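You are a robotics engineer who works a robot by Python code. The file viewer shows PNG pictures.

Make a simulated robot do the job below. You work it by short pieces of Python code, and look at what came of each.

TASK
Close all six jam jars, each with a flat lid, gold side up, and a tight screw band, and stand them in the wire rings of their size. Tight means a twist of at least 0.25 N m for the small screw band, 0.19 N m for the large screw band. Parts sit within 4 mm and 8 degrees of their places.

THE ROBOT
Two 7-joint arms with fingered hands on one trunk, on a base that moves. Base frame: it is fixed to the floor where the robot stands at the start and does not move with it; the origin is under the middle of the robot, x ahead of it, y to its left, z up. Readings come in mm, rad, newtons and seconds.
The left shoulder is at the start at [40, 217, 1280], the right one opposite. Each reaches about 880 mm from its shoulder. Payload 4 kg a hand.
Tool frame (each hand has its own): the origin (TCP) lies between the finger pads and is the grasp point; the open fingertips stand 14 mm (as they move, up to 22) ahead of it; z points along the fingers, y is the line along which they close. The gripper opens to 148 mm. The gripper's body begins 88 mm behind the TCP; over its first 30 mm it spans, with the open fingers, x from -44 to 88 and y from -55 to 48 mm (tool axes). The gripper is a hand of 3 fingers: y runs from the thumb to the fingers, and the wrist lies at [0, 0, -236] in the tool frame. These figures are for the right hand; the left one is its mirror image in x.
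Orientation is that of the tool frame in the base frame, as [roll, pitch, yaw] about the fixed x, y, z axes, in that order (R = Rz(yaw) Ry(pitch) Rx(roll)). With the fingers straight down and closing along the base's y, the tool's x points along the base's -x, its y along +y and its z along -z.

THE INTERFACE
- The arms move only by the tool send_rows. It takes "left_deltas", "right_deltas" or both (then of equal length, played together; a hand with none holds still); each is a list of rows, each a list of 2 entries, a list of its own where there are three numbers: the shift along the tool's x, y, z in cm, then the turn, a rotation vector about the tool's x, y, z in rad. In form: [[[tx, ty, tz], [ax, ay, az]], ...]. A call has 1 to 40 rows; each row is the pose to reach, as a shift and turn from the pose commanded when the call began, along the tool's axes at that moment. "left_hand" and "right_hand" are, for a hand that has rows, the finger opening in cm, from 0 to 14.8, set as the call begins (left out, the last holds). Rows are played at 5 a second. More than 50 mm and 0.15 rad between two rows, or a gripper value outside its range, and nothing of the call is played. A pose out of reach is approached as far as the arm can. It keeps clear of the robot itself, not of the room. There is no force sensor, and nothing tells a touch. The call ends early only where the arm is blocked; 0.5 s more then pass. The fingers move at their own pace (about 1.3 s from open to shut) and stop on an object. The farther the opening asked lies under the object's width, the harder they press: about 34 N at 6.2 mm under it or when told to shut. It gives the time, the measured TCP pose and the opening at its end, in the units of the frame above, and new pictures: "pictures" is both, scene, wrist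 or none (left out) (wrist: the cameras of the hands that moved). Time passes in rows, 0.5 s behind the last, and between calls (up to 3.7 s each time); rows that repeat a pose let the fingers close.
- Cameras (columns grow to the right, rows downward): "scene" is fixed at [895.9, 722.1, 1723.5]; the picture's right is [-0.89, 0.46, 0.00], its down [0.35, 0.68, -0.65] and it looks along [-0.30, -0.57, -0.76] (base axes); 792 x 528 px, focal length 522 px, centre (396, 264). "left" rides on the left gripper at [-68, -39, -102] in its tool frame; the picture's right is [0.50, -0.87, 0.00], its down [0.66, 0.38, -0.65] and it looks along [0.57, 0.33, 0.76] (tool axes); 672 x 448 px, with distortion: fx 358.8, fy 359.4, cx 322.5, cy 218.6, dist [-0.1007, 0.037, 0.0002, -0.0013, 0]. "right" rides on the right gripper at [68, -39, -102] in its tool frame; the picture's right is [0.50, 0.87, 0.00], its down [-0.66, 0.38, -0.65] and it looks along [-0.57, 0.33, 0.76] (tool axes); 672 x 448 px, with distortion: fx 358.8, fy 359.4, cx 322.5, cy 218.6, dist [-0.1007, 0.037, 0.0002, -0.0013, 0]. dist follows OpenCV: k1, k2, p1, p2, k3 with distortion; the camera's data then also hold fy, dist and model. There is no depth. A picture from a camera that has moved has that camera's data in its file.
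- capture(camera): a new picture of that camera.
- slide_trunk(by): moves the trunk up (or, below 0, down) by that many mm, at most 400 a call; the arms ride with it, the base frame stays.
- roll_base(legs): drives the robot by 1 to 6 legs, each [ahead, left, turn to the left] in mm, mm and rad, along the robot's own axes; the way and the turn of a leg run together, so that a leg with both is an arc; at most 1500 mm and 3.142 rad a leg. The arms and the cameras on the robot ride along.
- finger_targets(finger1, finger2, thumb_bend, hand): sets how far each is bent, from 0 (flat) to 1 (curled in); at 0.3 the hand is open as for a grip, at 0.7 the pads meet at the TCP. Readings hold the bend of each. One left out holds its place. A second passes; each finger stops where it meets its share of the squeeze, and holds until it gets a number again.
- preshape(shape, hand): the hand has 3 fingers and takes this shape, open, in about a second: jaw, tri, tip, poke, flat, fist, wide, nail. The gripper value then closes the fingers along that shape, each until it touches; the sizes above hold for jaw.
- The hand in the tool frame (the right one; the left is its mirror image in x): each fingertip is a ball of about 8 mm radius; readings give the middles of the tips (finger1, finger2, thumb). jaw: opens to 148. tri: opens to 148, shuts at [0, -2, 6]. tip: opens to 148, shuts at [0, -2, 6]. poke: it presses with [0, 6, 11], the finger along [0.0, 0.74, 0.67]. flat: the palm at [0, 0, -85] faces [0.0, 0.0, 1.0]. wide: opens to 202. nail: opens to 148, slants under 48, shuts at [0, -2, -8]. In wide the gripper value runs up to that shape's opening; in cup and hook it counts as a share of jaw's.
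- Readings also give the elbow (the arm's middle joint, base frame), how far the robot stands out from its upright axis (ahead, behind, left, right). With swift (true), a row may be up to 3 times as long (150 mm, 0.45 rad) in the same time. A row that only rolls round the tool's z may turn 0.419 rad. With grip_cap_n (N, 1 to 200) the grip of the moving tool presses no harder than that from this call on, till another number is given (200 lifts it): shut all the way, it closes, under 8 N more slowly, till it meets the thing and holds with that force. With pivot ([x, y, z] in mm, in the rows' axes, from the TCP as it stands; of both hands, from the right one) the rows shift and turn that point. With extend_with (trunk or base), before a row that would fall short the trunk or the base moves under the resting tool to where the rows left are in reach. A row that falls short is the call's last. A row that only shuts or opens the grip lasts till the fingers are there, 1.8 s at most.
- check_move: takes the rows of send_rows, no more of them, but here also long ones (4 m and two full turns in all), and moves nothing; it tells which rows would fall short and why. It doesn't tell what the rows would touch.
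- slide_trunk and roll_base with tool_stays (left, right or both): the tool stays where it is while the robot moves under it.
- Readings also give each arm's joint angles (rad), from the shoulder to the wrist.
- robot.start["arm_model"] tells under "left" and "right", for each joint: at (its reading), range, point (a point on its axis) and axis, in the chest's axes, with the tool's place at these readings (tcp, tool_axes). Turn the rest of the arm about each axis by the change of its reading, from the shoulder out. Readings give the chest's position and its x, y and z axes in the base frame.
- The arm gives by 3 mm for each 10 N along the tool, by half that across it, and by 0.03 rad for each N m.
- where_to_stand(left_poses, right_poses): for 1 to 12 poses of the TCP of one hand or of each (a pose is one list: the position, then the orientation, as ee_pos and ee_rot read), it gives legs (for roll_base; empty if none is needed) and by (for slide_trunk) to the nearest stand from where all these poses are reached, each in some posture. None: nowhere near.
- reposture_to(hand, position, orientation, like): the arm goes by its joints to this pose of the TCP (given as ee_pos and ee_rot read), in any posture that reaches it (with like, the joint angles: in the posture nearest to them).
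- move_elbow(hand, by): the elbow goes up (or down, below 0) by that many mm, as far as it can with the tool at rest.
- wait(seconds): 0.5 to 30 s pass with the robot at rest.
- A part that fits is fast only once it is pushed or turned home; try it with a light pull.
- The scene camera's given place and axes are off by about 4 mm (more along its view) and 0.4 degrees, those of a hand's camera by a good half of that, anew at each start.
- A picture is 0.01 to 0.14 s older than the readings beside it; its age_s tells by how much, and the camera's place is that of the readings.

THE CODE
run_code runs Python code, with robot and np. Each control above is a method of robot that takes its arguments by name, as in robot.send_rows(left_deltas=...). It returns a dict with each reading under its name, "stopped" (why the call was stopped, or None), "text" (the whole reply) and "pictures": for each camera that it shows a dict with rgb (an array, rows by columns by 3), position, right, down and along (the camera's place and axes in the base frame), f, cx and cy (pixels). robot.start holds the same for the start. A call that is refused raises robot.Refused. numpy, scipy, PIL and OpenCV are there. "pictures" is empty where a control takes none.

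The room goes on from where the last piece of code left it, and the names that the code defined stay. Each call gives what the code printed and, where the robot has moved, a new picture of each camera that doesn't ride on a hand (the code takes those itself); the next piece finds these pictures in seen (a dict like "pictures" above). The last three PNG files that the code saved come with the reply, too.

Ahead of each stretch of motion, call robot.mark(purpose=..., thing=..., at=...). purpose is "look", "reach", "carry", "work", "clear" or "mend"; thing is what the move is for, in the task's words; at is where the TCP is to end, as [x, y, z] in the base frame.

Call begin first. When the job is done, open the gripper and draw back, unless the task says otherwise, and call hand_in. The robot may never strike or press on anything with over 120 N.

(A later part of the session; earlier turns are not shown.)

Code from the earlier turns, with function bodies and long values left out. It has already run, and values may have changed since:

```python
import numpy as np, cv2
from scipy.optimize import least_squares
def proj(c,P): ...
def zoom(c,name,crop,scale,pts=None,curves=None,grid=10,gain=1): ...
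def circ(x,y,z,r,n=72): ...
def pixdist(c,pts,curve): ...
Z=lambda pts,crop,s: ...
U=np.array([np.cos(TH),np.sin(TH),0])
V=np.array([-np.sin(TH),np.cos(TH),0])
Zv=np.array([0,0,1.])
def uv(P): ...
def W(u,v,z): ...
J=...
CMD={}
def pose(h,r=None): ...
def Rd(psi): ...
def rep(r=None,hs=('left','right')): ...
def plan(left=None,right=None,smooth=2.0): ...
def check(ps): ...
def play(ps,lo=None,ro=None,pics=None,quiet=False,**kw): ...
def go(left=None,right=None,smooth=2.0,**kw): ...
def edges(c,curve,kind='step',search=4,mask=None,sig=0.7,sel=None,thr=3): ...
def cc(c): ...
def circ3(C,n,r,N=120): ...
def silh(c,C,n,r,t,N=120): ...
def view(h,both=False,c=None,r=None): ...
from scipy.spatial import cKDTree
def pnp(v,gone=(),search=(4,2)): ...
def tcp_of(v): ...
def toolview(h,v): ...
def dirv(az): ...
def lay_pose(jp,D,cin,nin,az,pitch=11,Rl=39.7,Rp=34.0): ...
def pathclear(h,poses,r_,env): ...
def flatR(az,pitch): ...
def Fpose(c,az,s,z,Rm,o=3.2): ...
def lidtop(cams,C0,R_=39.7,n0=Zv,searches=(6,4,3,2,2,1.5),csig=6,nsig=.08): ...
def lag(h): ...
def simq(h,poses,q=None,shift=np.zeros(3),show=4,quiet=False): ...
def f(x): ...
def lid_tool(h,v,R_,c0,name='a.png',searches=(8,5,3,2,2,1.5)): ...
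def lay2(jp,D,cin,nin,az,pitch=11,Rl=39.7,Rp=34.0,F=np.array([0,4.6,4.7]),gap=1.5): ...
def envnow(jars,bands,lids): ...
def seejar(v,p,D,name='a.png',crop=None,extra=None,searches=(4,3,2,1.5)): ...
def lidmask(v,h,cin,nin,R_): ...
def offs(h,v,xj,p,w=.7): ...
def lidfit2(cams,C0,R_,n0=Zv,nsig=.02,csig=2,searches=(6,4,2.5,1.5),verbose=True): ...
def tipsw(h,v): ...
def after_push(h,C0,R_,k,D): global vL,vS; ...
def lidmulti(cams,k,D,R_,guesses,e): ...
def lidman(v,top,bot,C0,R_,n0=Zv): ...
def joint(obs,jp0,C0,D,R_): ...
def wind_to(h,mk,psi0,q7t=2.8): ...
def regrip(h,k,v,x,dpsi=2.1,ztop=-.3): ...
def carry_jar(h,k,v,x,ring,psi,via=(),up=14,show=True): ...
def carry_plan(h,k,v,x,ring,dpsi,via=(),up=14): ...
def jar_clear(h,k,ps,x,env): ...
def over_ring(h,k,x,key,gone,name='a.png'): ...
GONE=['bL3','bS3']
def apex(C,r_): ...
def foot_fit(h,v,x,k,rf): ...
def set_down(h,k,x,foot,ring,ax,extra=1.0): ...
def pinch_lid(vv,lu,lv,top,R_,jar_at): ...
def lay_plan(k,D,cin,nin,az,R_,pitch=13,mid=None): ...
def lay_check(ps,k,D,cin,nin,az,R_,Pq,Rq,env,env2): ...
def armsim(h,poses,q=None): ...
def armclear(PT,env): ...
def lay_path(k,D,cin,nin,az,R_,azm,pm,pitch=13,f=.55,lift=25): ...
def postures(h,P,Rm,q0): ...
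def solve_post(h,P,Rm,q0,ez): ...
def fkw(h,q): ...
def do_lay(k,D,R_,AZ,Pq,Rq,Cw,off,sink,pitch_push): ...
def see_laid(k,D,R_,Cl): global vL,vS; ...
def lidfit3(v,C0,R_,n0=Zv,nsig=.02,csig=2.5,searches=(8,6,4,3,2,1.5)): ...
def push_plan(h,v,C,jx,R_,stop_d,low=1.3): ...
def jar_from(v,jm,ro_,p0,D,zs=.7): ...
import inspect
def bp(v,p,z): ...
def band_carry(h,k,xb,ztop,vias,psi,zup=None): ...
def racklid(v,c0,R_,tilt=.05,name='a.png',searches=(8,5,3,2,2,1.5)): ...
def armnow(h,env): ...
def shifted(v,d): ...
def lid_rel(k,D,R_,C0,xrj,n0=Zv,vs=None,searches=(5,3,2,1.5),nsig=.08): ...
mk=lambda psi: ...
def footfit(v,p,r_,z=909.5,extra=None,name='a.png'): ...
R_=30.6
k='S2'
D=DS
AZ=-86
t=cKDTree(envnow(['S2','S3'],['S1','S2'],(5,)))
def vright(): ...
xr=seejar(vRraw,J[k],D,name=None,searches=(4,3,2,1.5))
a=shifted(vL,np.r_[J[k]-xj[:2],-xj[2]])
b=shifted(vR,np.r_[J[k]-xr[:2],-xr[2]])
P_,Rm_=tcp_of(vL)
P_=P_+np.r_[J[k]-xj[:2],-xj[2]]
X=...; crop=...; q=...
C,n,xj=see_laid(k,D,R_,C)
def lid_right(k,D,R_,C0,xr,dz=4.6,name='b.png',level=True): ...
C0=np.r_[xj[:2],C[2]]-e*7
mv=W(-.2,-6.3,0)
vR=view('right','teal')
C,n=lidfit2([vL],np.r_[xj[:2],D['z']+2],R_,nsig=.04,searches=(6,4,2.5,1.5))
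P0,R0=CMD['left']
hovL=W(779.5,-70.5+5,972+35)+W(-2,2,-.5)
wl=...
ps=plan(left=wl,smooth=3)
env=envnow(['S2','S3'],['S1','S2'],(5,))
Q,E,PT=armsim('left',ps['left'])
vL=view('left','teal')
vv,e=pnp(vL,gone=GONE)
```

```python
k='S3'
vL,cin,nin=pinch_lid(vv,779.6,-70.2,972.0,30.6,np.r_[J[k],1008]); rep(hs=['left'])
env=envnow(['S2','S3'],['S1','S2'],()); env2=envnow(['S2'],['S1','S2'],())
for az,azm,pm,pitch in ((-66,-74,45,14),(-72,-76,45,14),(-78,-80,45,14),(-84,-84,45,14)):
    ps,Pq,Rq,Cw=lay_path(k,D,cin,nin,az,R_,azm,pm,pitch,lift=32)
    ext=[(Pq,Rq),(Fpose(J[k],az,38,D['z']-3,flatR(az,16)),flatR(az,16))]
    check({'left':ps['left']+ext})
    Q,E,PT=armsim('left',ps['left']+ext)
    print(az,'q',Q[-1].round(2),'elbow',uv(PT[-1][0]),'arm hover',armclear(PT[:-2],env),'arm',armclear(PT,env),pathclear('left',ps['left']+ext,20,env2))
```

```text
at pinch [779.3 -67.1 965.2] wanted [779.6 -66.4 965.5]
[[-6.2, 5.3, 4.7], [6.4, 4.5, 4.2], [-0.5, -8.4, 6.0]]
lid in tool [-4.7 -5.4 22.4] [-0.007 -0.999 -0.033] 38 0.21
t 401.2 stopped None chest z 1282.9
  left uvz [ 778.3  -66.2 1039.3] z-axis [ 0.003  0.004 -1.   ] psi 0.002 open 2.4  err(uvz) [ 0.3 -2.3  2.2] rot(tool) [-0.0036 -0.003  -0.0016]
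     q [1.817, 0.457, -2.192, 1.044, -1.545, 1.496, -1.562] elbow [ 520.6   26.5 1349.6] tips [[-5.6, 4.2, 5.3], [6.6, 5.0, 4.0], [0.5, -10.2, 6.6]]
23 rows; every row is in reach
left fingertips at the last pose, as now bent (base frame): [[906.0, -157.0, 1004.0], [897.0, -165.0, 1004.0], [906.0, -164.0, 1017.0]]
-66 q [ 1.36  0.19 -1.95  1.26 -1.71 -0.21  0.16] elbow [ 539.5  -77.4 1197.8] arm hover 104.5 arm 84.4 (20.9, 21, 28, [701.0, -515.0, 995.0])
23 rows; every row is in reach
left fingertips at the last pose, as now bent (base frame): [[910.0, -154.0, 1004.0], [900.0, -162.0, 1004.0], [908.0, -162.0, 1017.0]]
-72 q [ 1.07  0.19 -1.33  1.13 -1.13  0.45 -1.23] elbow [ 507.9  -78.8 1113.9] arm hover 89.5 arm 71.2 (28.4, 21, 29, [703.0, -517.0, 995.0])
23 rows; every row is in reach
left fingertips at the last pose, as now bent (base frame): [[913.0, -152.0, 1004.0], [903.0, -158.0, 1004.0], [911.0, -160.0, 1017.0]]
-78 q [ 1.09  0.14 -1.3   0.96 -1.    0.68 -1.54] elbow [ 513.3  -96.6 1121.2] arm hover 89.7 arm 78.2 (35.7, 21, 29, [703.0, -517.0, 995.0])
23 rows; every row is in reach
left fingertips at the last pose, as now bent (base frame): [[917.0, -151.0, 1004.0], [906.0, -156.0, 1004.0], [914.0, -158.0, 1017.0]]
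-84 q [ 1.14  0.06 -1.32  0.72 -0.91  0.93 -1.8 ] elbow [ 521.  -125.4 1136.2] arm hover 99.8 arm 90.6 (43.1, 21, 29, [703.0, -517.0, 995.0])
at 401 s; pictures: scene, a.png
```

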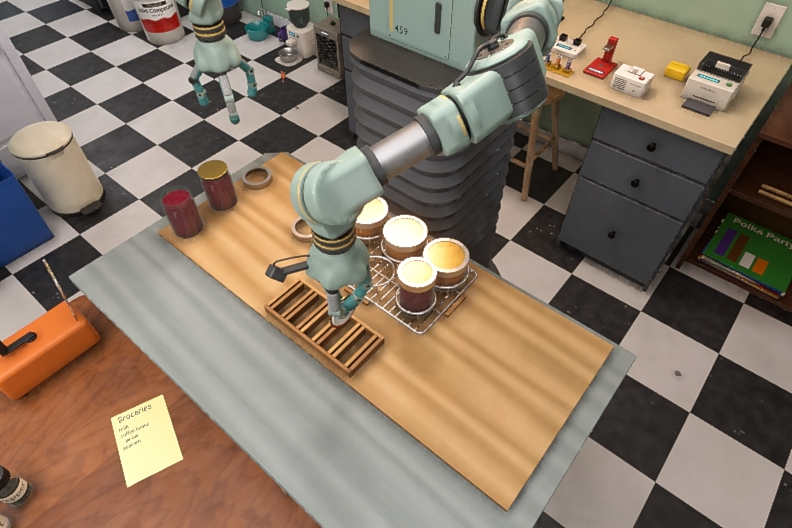

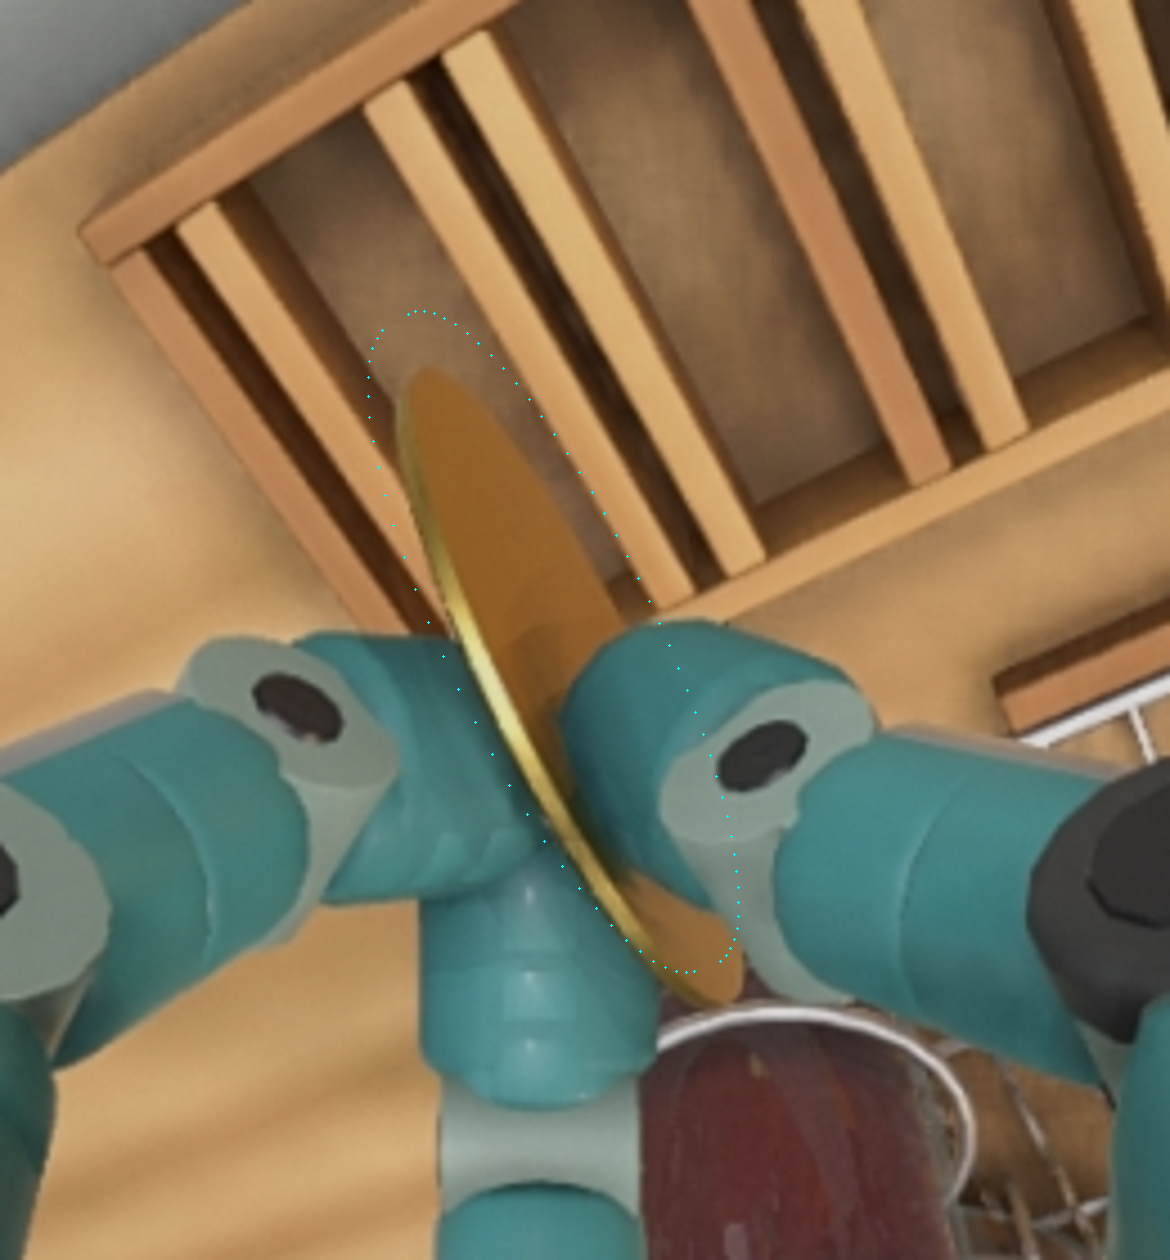

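```python
cin,nin=lid_tool('left',vL,R_,np.array([1.,-3.6,23.5]),name='c.png')
assert abs(cin[0]-1)<3 and abs(cin[2]-23.5)<2.5
AZ=-77
ps,Pq,Rq,Cw=lay_path(k,D,cin,nin,AZ,R_,-80,45,13,lift=32); check(ps)
t=cKDTree(envnow(['S2','S3'],['S1','S2'],())); print([int(t.query(circ3(P+Rm@cin,Rm@nin,R_,40))[0].min()) for P,Rm in ps['left']])
play(ps); print('arm clearance',armnow('left',env))
vL=view('left','teal'); cin,nin=lid_tool('left',vL,R_,cin,name=None)
xj=seejar(vL,J[k],D,extra=lidmask(vL,'left',cin,nin,R_))
vR=view('right','teal'); xr=seejar(vR,J[k],D,name=None,searches=(4,3,2,1.5))
a=shifted(vL,np.r_[J[k]-xj[:2],-xj[2]]); b=shifted(vR,np.r_[J[k]-xr[:2],-xr[2]])
P_,Rm_=tcp_of(vL); P_=P_+np.r_[J[k]-xj[:2],-xj[2]]
C0=P_+Rm_@cin+Rm_@nin*.9; print('from left',uv(C0),uv(Rm_@nin*100))
C,n=lidtop([a,b],C0,R_,n0=Rm_@nin,searches=(4,3,2,1.5),nsig=.05)
print('in tool',np.round(Rm_.T@(C-n*.9-P_),1),np.round(Rm_.T@n,3))
X=np.r_[circ3(C,n,R_,60),circ(*J[k],D['z'],D['ro'],60)]; q=proj(b,X); crop=(max(0,int(q[:,0].min())-12),max(0,int(q[:,1].min())-12),int(q[:,0].max())+12,int(q[:,1].max())+12)
zoom(b,'b.png',crop,1000/max(crop[3]-crop[1],crop[2]-crop[0]),curves=[X],grid=0,gain=1.15)
```

```text
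lid in tool [-0.4 -4.1 19.4] [ 0.026 -0.999  0.03 ] 73 0.16
Traceback (most recent call last):
  File "code221", line 2, in <module>
    assert abs(cin[0]-1)<3 and abs(cin[2]-23.5)<2.5
           ^^^^^^^^^^^^^^^^^^^^^^^^^^^^^^^^^^^^^^^^
AssertionError
at 401 s; pictures: c.png
```

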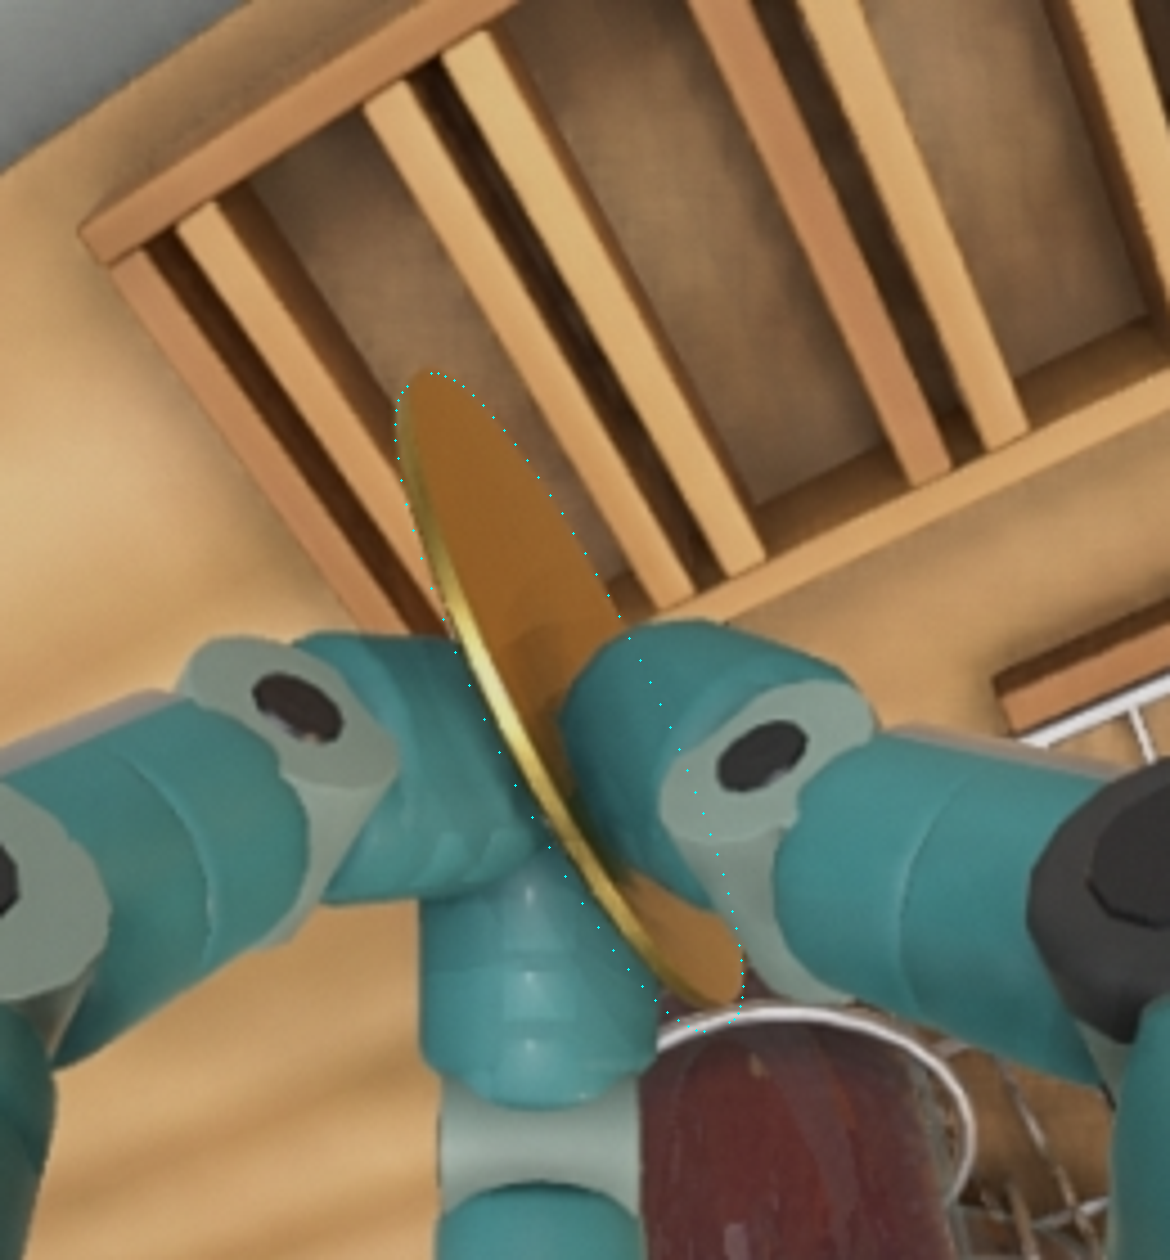

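```python
def lid_tool_man(h,v,pts,R_,c0,name='a.png'):
    tv=toolview(h,v); n0=np.array([0,-1,.03])
    def nn(x): n=n0+[x[3],0,x[4]]; return n/np.linalg.norm(n)
    def f(x): return np.r_[pixdist(tv,pts,silh(tv,x[:3]+nn(x)*.9*0,nn(x),R_,1.8,360))/.4,x[3:]/.05,(x[:3]-c0)/[4,1,4]]
    s=least_squares(f,np.r_[c0,0,0],diff_step=None,x_scale=[1,1,1,.02,.02]); x=s.x
    print('lid in tool',np.round(x[:3],1),np.round(nn(x),3),np.round(s.fun[:len(pts)]*.4,1))
    zoom(tv,name,(200,0,460,280),4.5,grid=0,curves=[silh(tv,x[:3],nn(x),R_,1.8,75)]); return x[:3],nn(x)
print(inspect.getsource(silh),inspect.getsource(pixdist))
pts=np.array(Z([(397,410),(402,470),(420,550),(447,620),(470,680),(500,745),(540,815),(590,890),(630,940),(670,982),(700,1001),(725,1004),(742,975),(425,368),(460,385),(510,440),(560,515),(612,610)],(200,0,460,280),4.5))
cin,nin=lid_tool_man('left',vL,pts,R_,np.array([1,-3.6,23.]))
```

```text
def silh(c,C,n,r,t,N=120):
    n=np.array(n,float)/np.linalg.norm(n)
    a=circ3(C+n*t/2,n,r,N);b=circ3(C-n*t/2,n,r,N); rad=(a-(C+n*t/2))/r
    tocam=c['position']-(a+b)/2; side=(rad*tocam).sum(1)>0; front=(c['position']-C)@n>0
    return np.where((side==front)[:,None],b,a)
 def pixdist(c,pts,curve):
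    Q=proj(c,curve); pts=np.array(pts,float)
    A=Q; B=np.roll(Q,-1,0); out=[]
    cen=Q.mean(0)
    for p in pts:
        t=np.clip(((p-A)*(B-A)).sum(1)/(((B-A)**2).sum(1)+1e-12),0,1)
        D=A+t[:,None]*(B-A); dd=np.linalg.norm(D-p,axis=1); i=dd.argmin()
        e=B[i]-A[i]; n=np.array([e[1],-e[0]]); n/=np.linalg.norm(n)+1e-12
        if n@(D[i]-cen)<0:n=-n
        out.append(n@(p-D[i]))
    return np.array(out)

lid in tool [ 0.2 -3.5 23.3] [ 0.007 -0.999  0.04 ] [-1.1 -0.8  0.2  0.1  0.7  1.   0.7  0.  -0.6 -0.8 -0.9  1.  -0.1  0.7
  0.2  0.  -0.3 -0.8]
at 401 s; pictures: a.png
```

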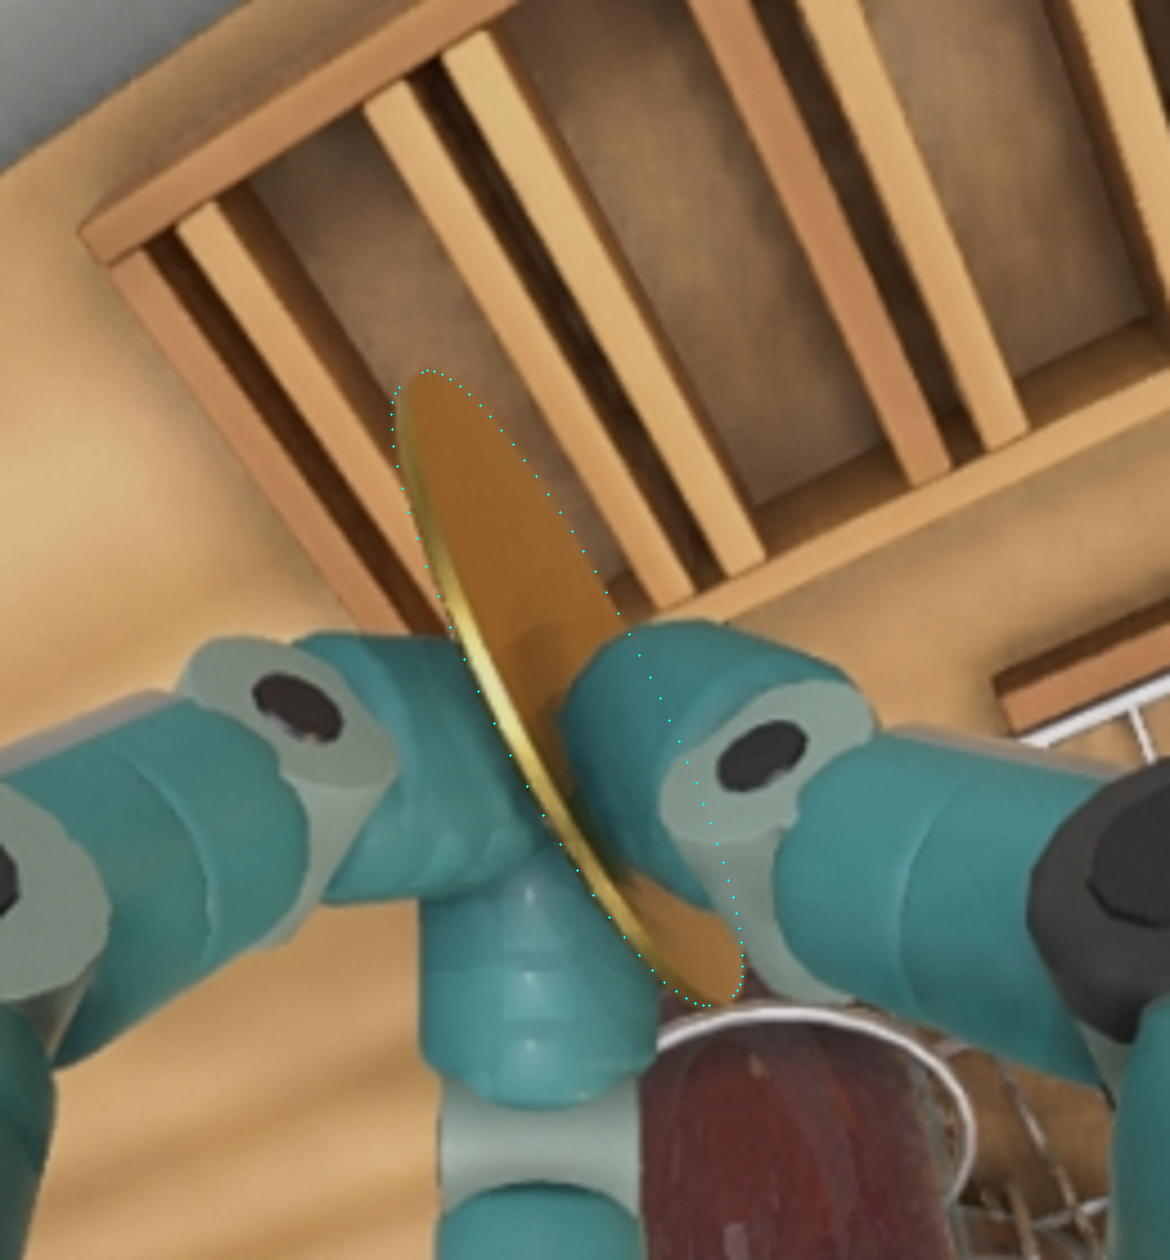

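```python
AZ=-77; cin0=cin.copy(); nin0=nin.copy()
ps,Pq,Rq,Cw=lay_path(k,D,cin,nin,AZ,R_,-80,45,13,lift=32); check(ps)
t=cKDTree(envnow(['S2','S3'],['S1','S2'],())); print([int(t.query(circ3(P+Rm@cin,Rm@nin,R_,40))[0].min()) for P,Rm in ps['left']])
play(ps); print('arm clearance',armnow('left',env))
vL=view('left','teal'); cin,nin=lid_tool('left',vL,R_,cin,name='c.png',searches=(3,2,2,1.5))
xj=seejar(vL,J[k],D,extra=lidmask(vL,'left',cin,nin,R_))
vR=view('right','teal'); xr=seejar(vR,J[k],D,name=None,searches=(4,3,2,1.5))
a=shifted(vL,np.r_[J[k]-xj[:2],-xj[2]]); b=shifted(vR,np.r_[J[k]-xr[:2],-xr[2]])
P_,Rm_=tcp_of(vL); P_=P_+np.r_[J[k]-xj[:2],-xj[2]]
C0=P_+Rm_@cin+Rm_@nin*.9; print('from left',uv(C0),uv(Rm_@nin*100))
C,n=lidtop([a,b],C0,R_,n0=Rm_@nin,searches=(4,3,2,1.5),nsig=.05)
print('in tool',np.round(Rm_.T@(C-n*.9-P_),1),np.round(Rm_.T@n,3))
X=np.r_[circ3(C,n,R_,60),circ(*J[k],D['z'],D['ro'],60)]; q=proj(b,X); crop=(max(0,int(q[:,0].min())-12),max(0,int(q[:,1].min())-12),int(q[:,0].max())+12,int(q[:,1].max())+12)
zoom(b,'b.png',crop,1000/max(crop[3]-crop[1],crop[2]-crop[0]),curves=[X],grid=0,gain=1.15)
```

```text
21 rows; every row is in reach
left fingertips at the last pose, as now bent (base frame): [[906.0, -143.0, 1035.0], [896.0, -149.0, 1036.0], [903.0, -149.0, 1049.0]]
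[66, 68, 71, 75, 79, 84, 89, 96, 109, 126, 144, 139, 113, 87, 64, 44, 34, 32, 29, 25, 22]
t 406.8 stopped None chest z 1280.7
  left uvz [ 770.9 -483.5 1039.2] z-axis [ 0.221 -0.957 -0.188] psi 0.243 open 2.0  err(uvz) [ 1.1 -2.  -0.2] rot(tool) [-0.0026 -0.0001  0.0039]
     q [1.072, 0.206, -1.253, 1.108, -0.976, 0.607, -1.496] elbow [ 506.5  -71.9 1119. ] tips [[-5.9, 2.2, 5.1], [6.0, 3.0, 4.8], [0.5, -10.2, 6.6]]
arm clearance 77.8
lid in tool [ 0.1 -4.7 22.8] [ 0.002 -0.999  0.04 ] 87 0.1
jar [ 780.5 -534.5 1004.6] shift [-1.2  0.4 -0.1] [17, 24]
jar [ 783.4 -534.1 1005.4] shift [1.6 0.7 0.7] [46, 23]
from left [ 777.8 -505.8 1041.3] [  5.1 -22.2  97.4]
lid top [ 777.7 -508.6 1039.3] normal [  3.2 -21.5] tilt 12.5 [(79, 0.22), (88, 0.2)]
in tool [ 0.9 -3.3 25.9] [ 0.019 -0.999  0.029]
at 407 s; pictures: scene, c.png, a.png, b.png
```

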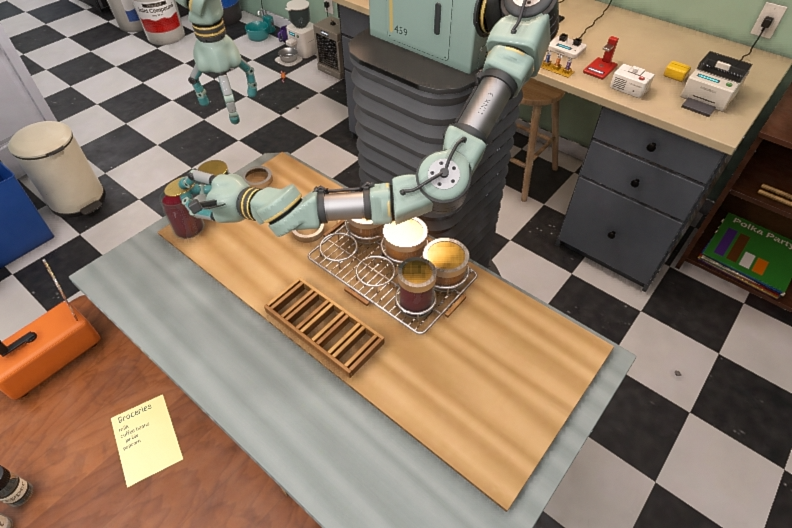

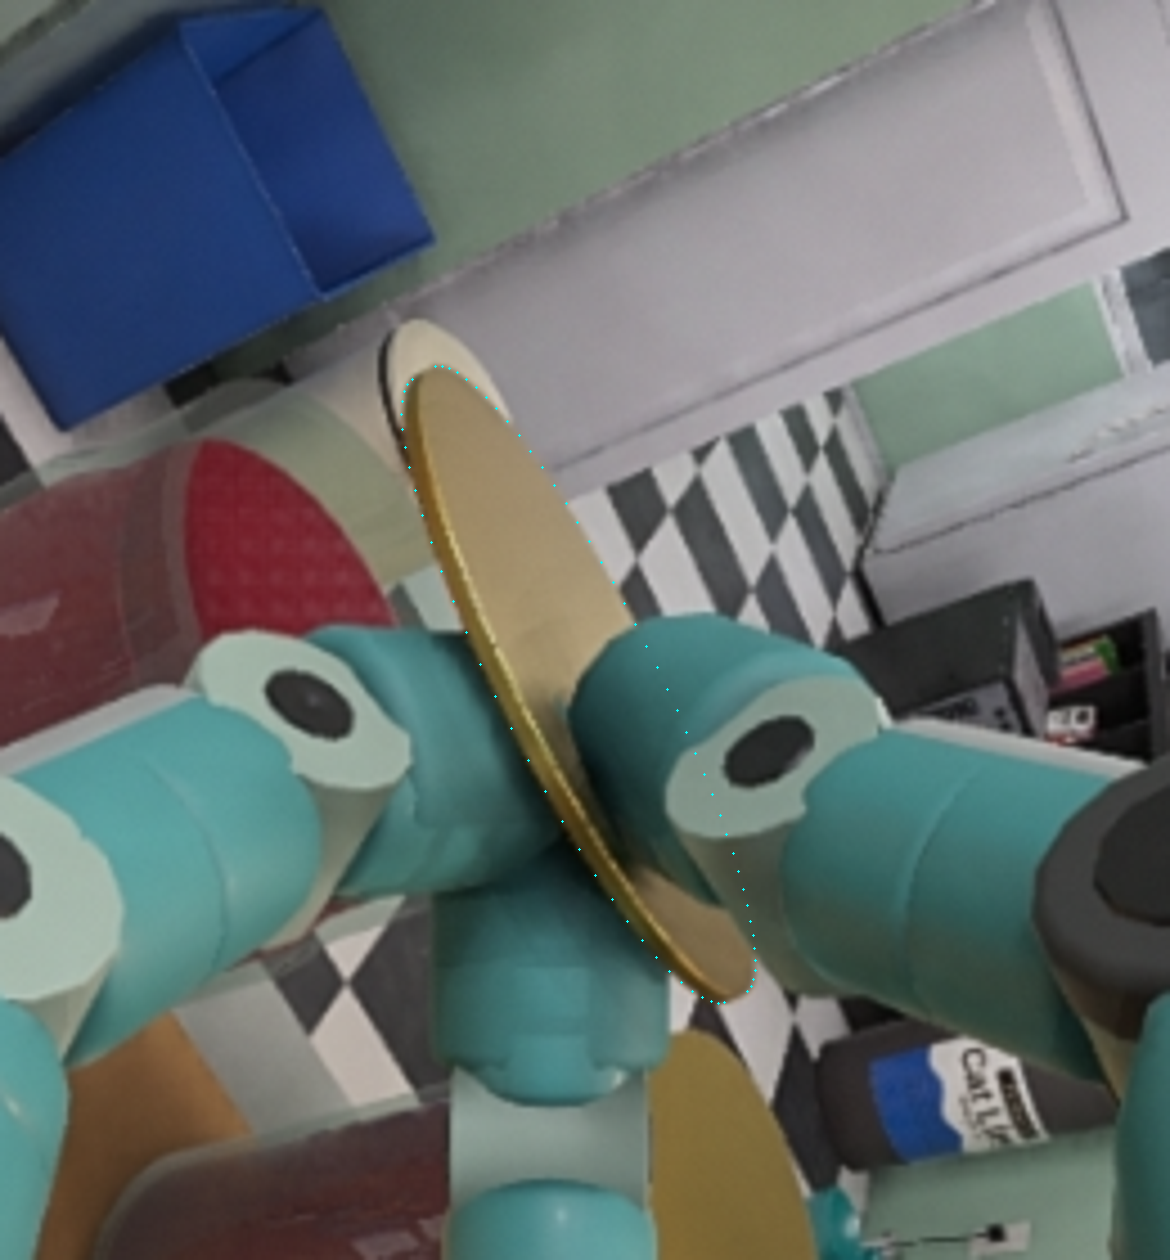

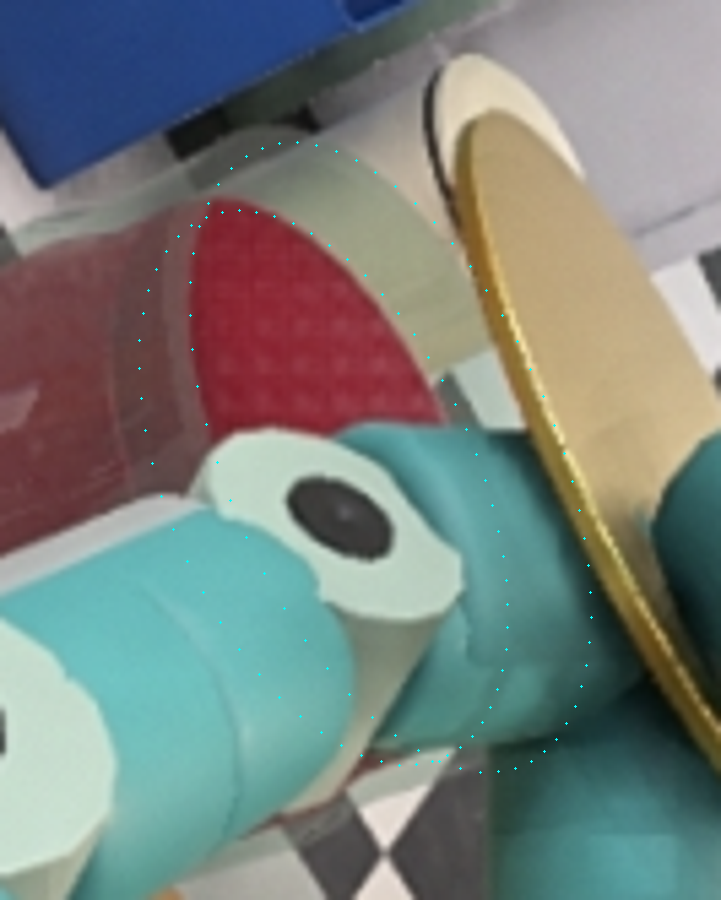

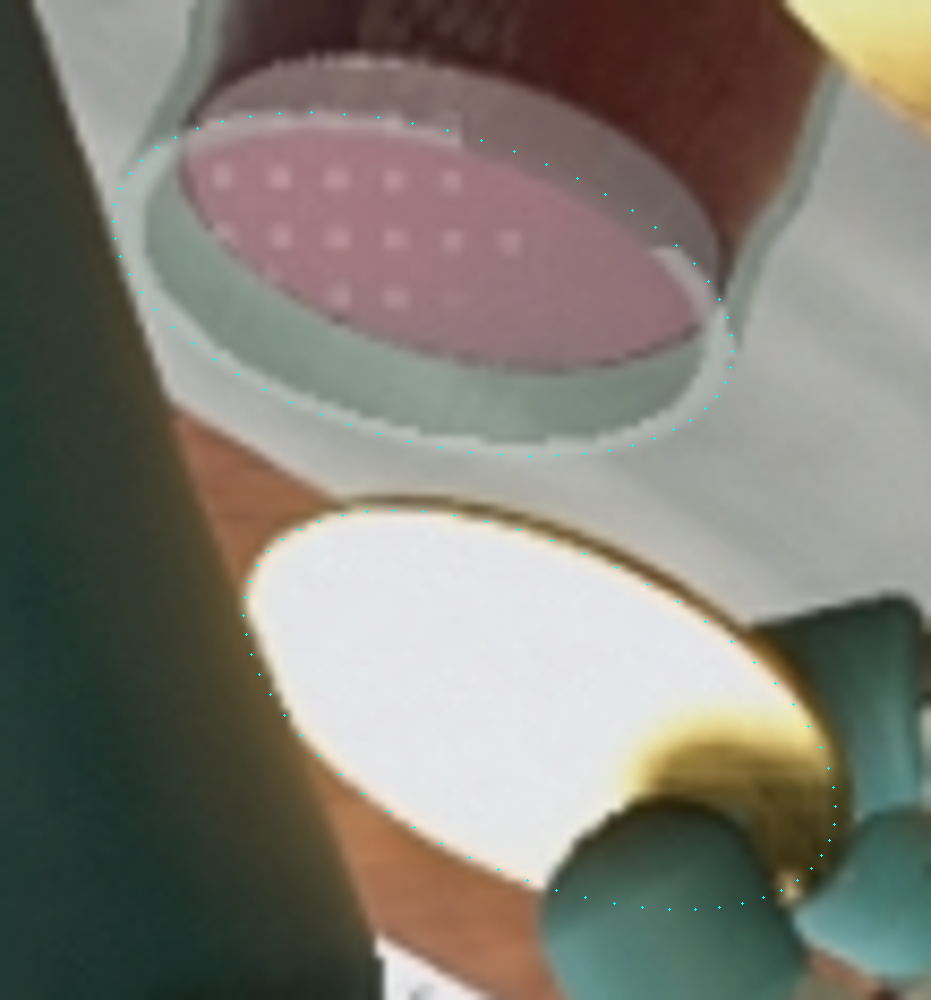

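```python
def jarman(v,jam,rim,p,D):
    def f(x): return np.r_[pixdist(v,jam,circ(x[0],x[1],D['zj']+x[2],D['rj'],180))/.5,pixdist(v,rim,circ(x[0],x[1],D['z']+x[2],D['ro'],180))/.5,(x-np.r_[p,0])/[3,3,1]]
    s=least_squares(f,np.r_[p,0]); print('jar',uv(s.x),np.round(s.fun[:-3]*.5,1)); return s.x
cr=(200,0,460,280)
xm=jarman(vL,np.array(Z([(210,438),(250,447),(300,481),(350,545),(392,615),(127,510),(121,560),(127,620),(140,670)],cr,4.5)),np.array(Z([(250,380),(300,392),(350,425),(169,540),(174,600)],cr,4.5)),J[k],D)
X=np.r_[circ(*xm[:2],D['z']+xm[2],D['ro'],60),circ(*xm[:2],D['zj']+xm[2],D['rj'],60)]
zoom(vL,'a.png',(210,70,350,225),7,curves=[X],grid=0,gain=1.2)
a=shifted(vL,np.r_[J[k]-xm[:2],-xm[2]]); P_,Rm_=tcp_of(vL); P_=P_+np.r_[J[k]-xm[:2],-xm[2]]
C0=P_+Rm_@cin+Rm_@nin*.9; print('from left',uv(C0),uv(Rm_@nin*100), 'tcp',uv(P_),'read',uv(pose('left')[0]))
C,n=lidtop([a,b],C0,R_,n0=Rm_@nin,searches=(4,3,2,1.5),nsig=.05)
print('in tool',np.round(Rm_.T@(C-n*.9-P_),1),np.round(Rm_.T@n,3))
```

```text
jar [ 782.6 -534.1   -1.2] [-0.1  0.1 -0.2 -1.3 -0.8  0.2  0.2  0.  -0.1  0.2  0.3  0.5 -1.  -0.1]
from left [ 775.7 -506.2 1042.4] [  5.1 -22.2  97.4] tcp [ 770.6 -483.2 1041.2] read [ 770.9 -483.5 1039.2]
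lid top [ 775.6 -509.6 1040.3] normal [  3.6 -21.1] tilt 12.4 [(79, 0.16), (86, 0.24)]
in tool [ 1.  -3.3 26.5] [ 0.014 -1.     0.026]
at 407 s; pictures: a.png
```

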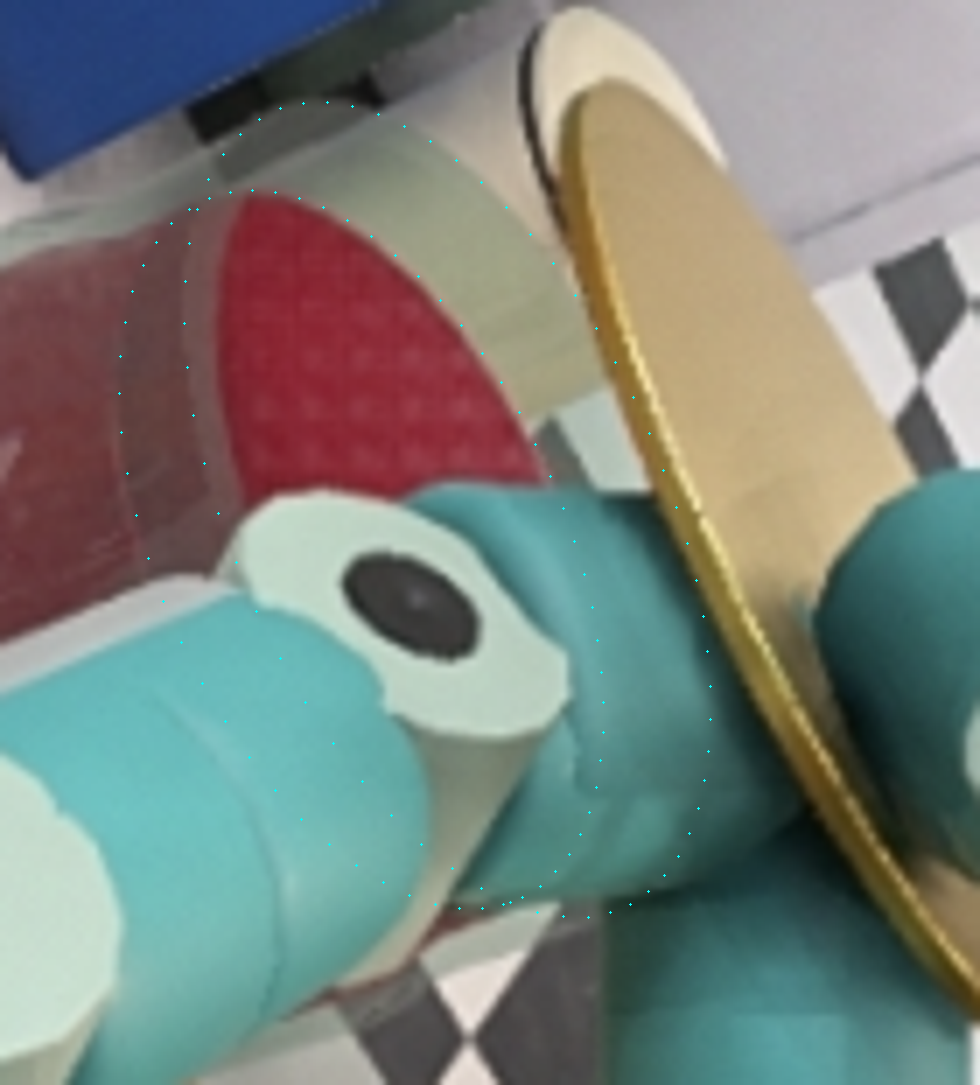

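```python
cin=np.array([.4,-4.1,24.0]); nin=np.array([.01,-1,.032]); nin/=np.linalg.norm(nin)
xj=xm+W(.25,.9,.38)*2
Pq,Rq,d_,Cw=lay_pose(J[k],D,cin,nin,AZ,pitch=13,Rl=R_,Rp=R_-5.7); off=offs('left',vL,xj,J[k],w=.8); print(uv(Pq),d_,uv(Cw),uv(off))
Cl=do_lay(k,D,R_,AZ,Pq,Rq,Cw,off,7,16)
if Cl is not None:
    vL=view('left','teal'); vR=view('right','teal')
    dr,nr=lid_right(k,D,R_,Cl,xr,dz=4.1)
    C,n=lidfit2([vL],np.r_[xj[:2]+dr,D['z']+4],R_,nsig=.01,searches=(8,6,4,2.5,1.5))
    zoom(vL,'a.png',(220,10,420,200),5.5,curves=[circ3(C,n,R_,60),circ3(C-1.8*n,n,R_,60)],grid=0,gain=1.1)
```

```text
[ 772.4 -492.6 1010.6] 18.960704716787998 [ 777.5 -516.4 1009.9] [-0.5  3.3 -0.8]
lay error [1.3 1.5 1.3] q5 -0.972
t 412.4 stopped None chest z 1280.7
  left uvz [ 768.5 -470.7 1008.6] z-axis [ 0.217 -0.936 -0.278] psi 0.232 open 4.5  err(uvz) [ 1.6 -1.4  0. ] rot(tool) [-0.003  -0.0014 -0.0014]
     q [1.086, 0.229, -1.325, 1.107, -1.019, 0.604, -1.438] elbow [ 508.8  -60.3 1123.8] tips [[-7.9, 4.5, 6.2], [9.0, 4.2, 6.4], [-0.1, -10.1, 5.5]]
right: lid-jar [-6.2 16.5  4.1] normal [-0.5 -0.4] 120
lid top [ 778.4 -514.9 1009.3] normal [ 0.8 -0. ] [(43, 0.08), (11, 0.24)]
at 412 s; pictures: scene, c.png, b.png, a.png
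```

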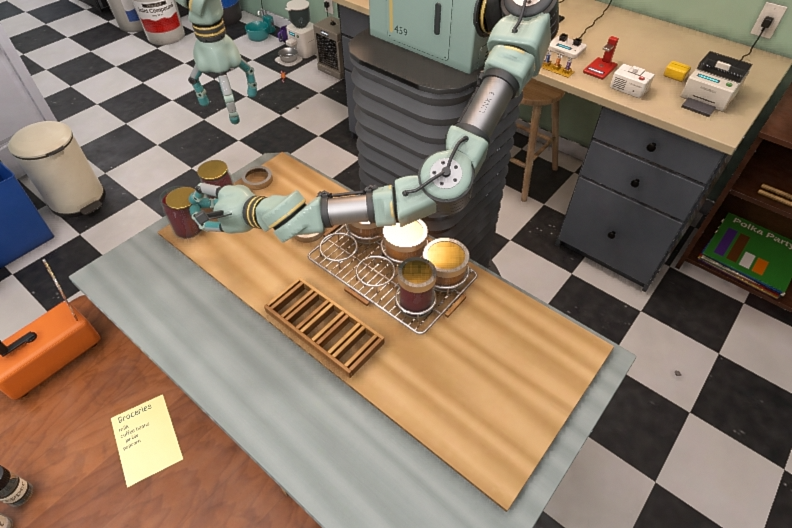

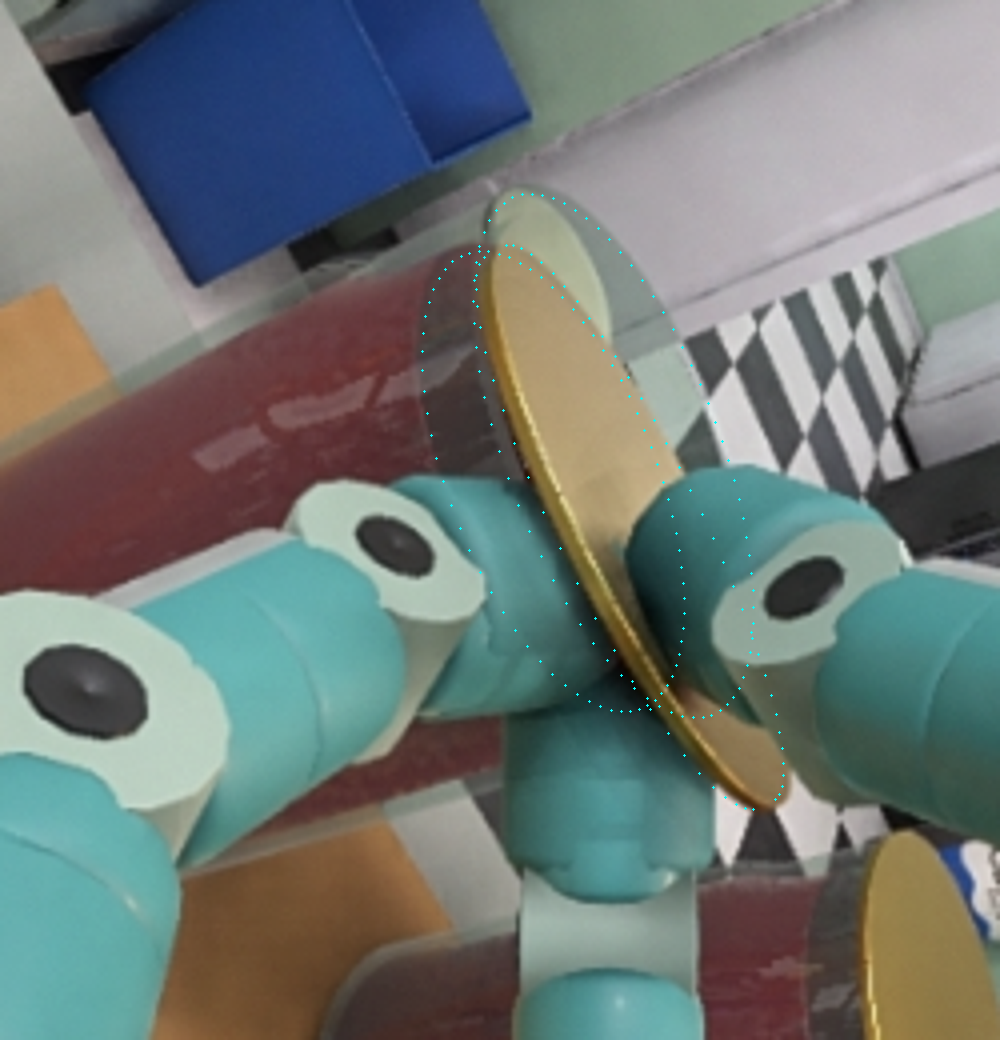

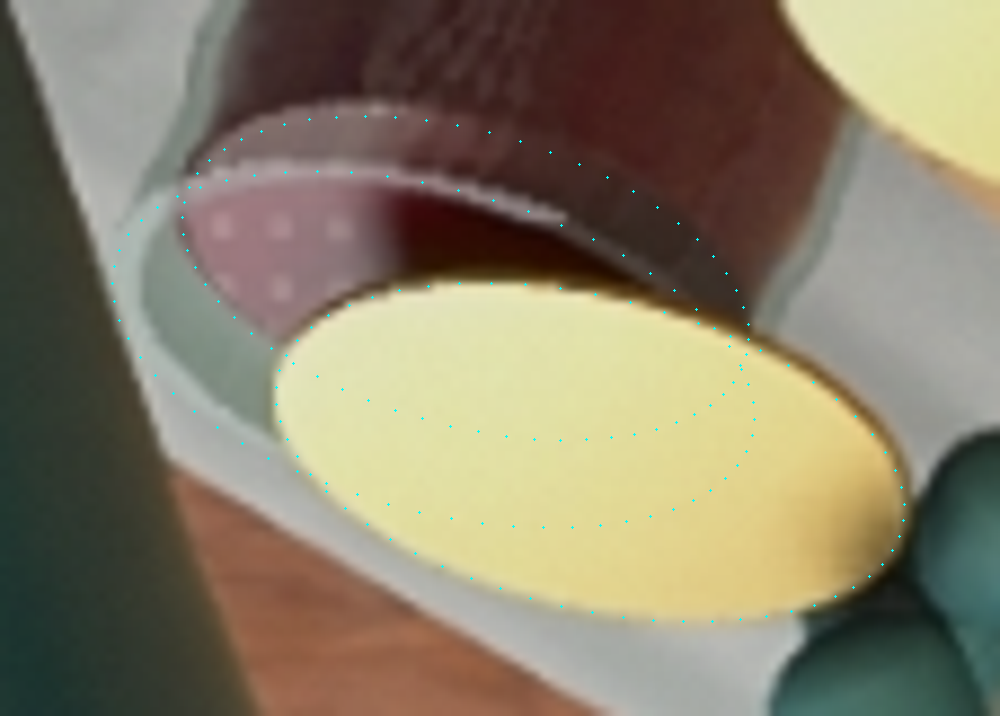

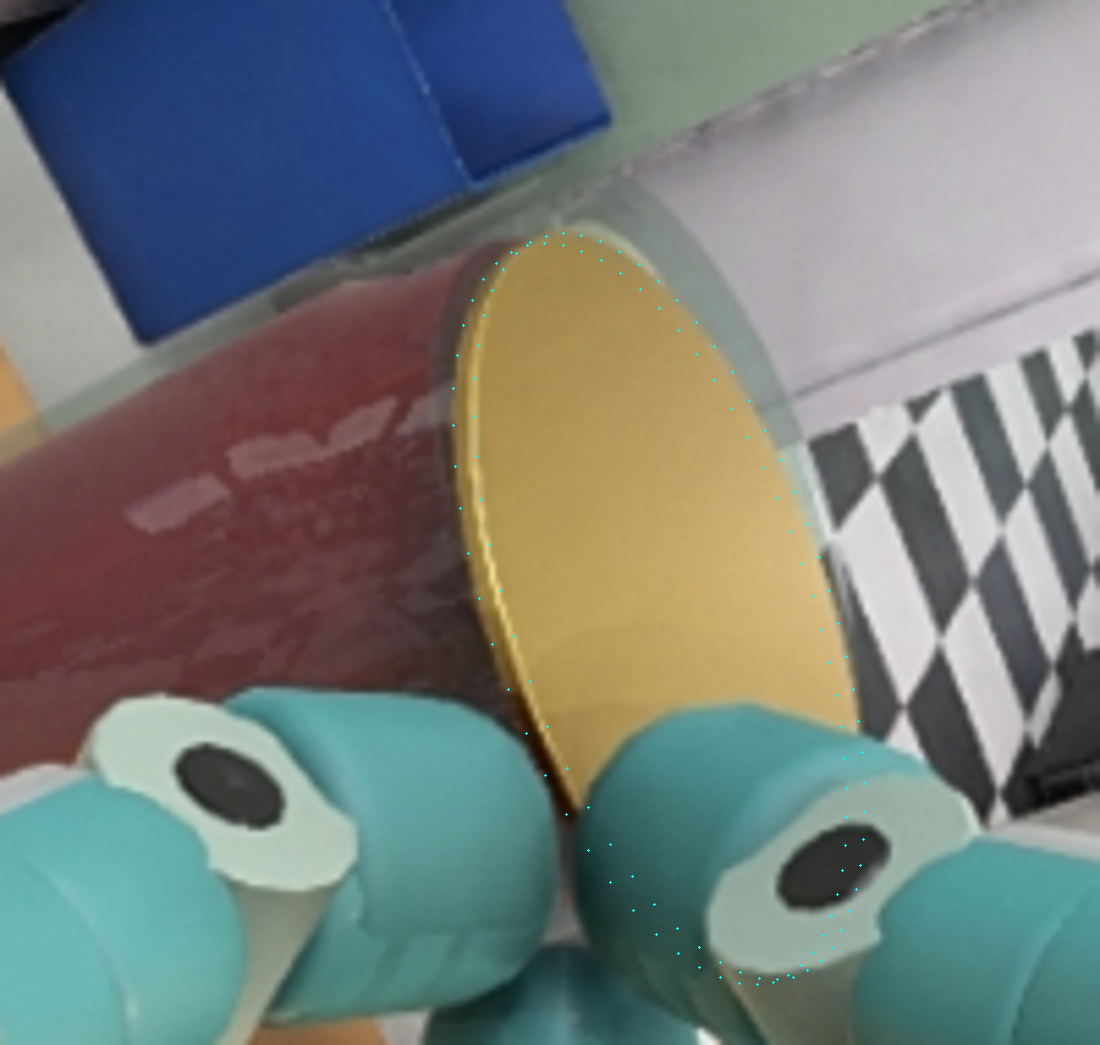

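```python
def lidm(v,C,R_,n=Zv):
    m=np.zeros(v['rgb'].shape[:2],np.uint8); cv2.fillConvexPoly(m,cv2.convexHull(np.round(proj(v,np.r_[circ3(C+n*.5,n,R_),circ3(C-2.5*n,n,R_)])).astype(np.int32)),1); return cv2.dilate(m,np.ones((3,3),np.uint8))
def jar_again(v,x0,D,m):
    """the jar's fit from an earlier picture, free to shift only across the view"""
    d=np.r_[x0[:2],D['z']]-v['position']; d/=np.linalg.norm(d); e1=np.cross(d,Zv); e1/=np.linalg.norm(e1); e2=np.cross(e1,d); m=np.maximum(m,v['mask'])
    X=lambda s:x0+s[0]*e1+s[1]*e2
    cs=lambda x:[circ(x[0],x[1],D['zj']+x[2],D['rj'],120),circ(x[0],x[1],D['z']+x[2],D['ro'],120)]
    s=np.zeros(2)
    for sr in (2.5,2,1.5):
        obs=[edges(v,c,'step',sr,m,thr=4) for c in cs(X(s))]
        s=least_squares(lambda s:np.r_[np.concatenate([((proj(v,c[i])-p_)*nn).sum(1) for c,(i,p_,nn) in zip(cs(X(s)),obs) if len(i)]),s*.1],s,loss='soft_l1',f_scale=.3).x
    print('jar shift across view',np.round(s,2),[len(o[0]) for o in obs]); return X(s)
xr1=jar_again(vR,xr,D,lidm(vR,np.r_[xr[:2]+dr,D['z']+xr[2]+4],R_))
dr,nr=lid_right(k,D,R_,np.r_[J[k]+dr,0],xr1,dz=4.1)
xl=jar_again(vL,xj,D,lidm(vL,C,R_)); print('left: lid-jar',uv(C-np.r_[xl[:2],D['z']+xl[2]]))
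zoom(vL,'a.png',(220,10,420,200),5.5,curves=[circ3(C,n,R_,60),circ(*xl[:2],D['z']+xl[2],D['ro'],60),circ(*xl[:2],D['zj']+xl[2],D['rj'],60)],grid=0,gain=1.1)
```

```text
jar shift across view [ 1.01 -0.95] [64, 43]
right: lid-jar [-5.  18.3  4.1] normal [-0.8 -0.4] 120
jar shift across view [0.76 1.53] [13, 26]
left: lid-jar [-3.9 17.9  3.6]
at 412 s; pictures: b.png, a.png
```

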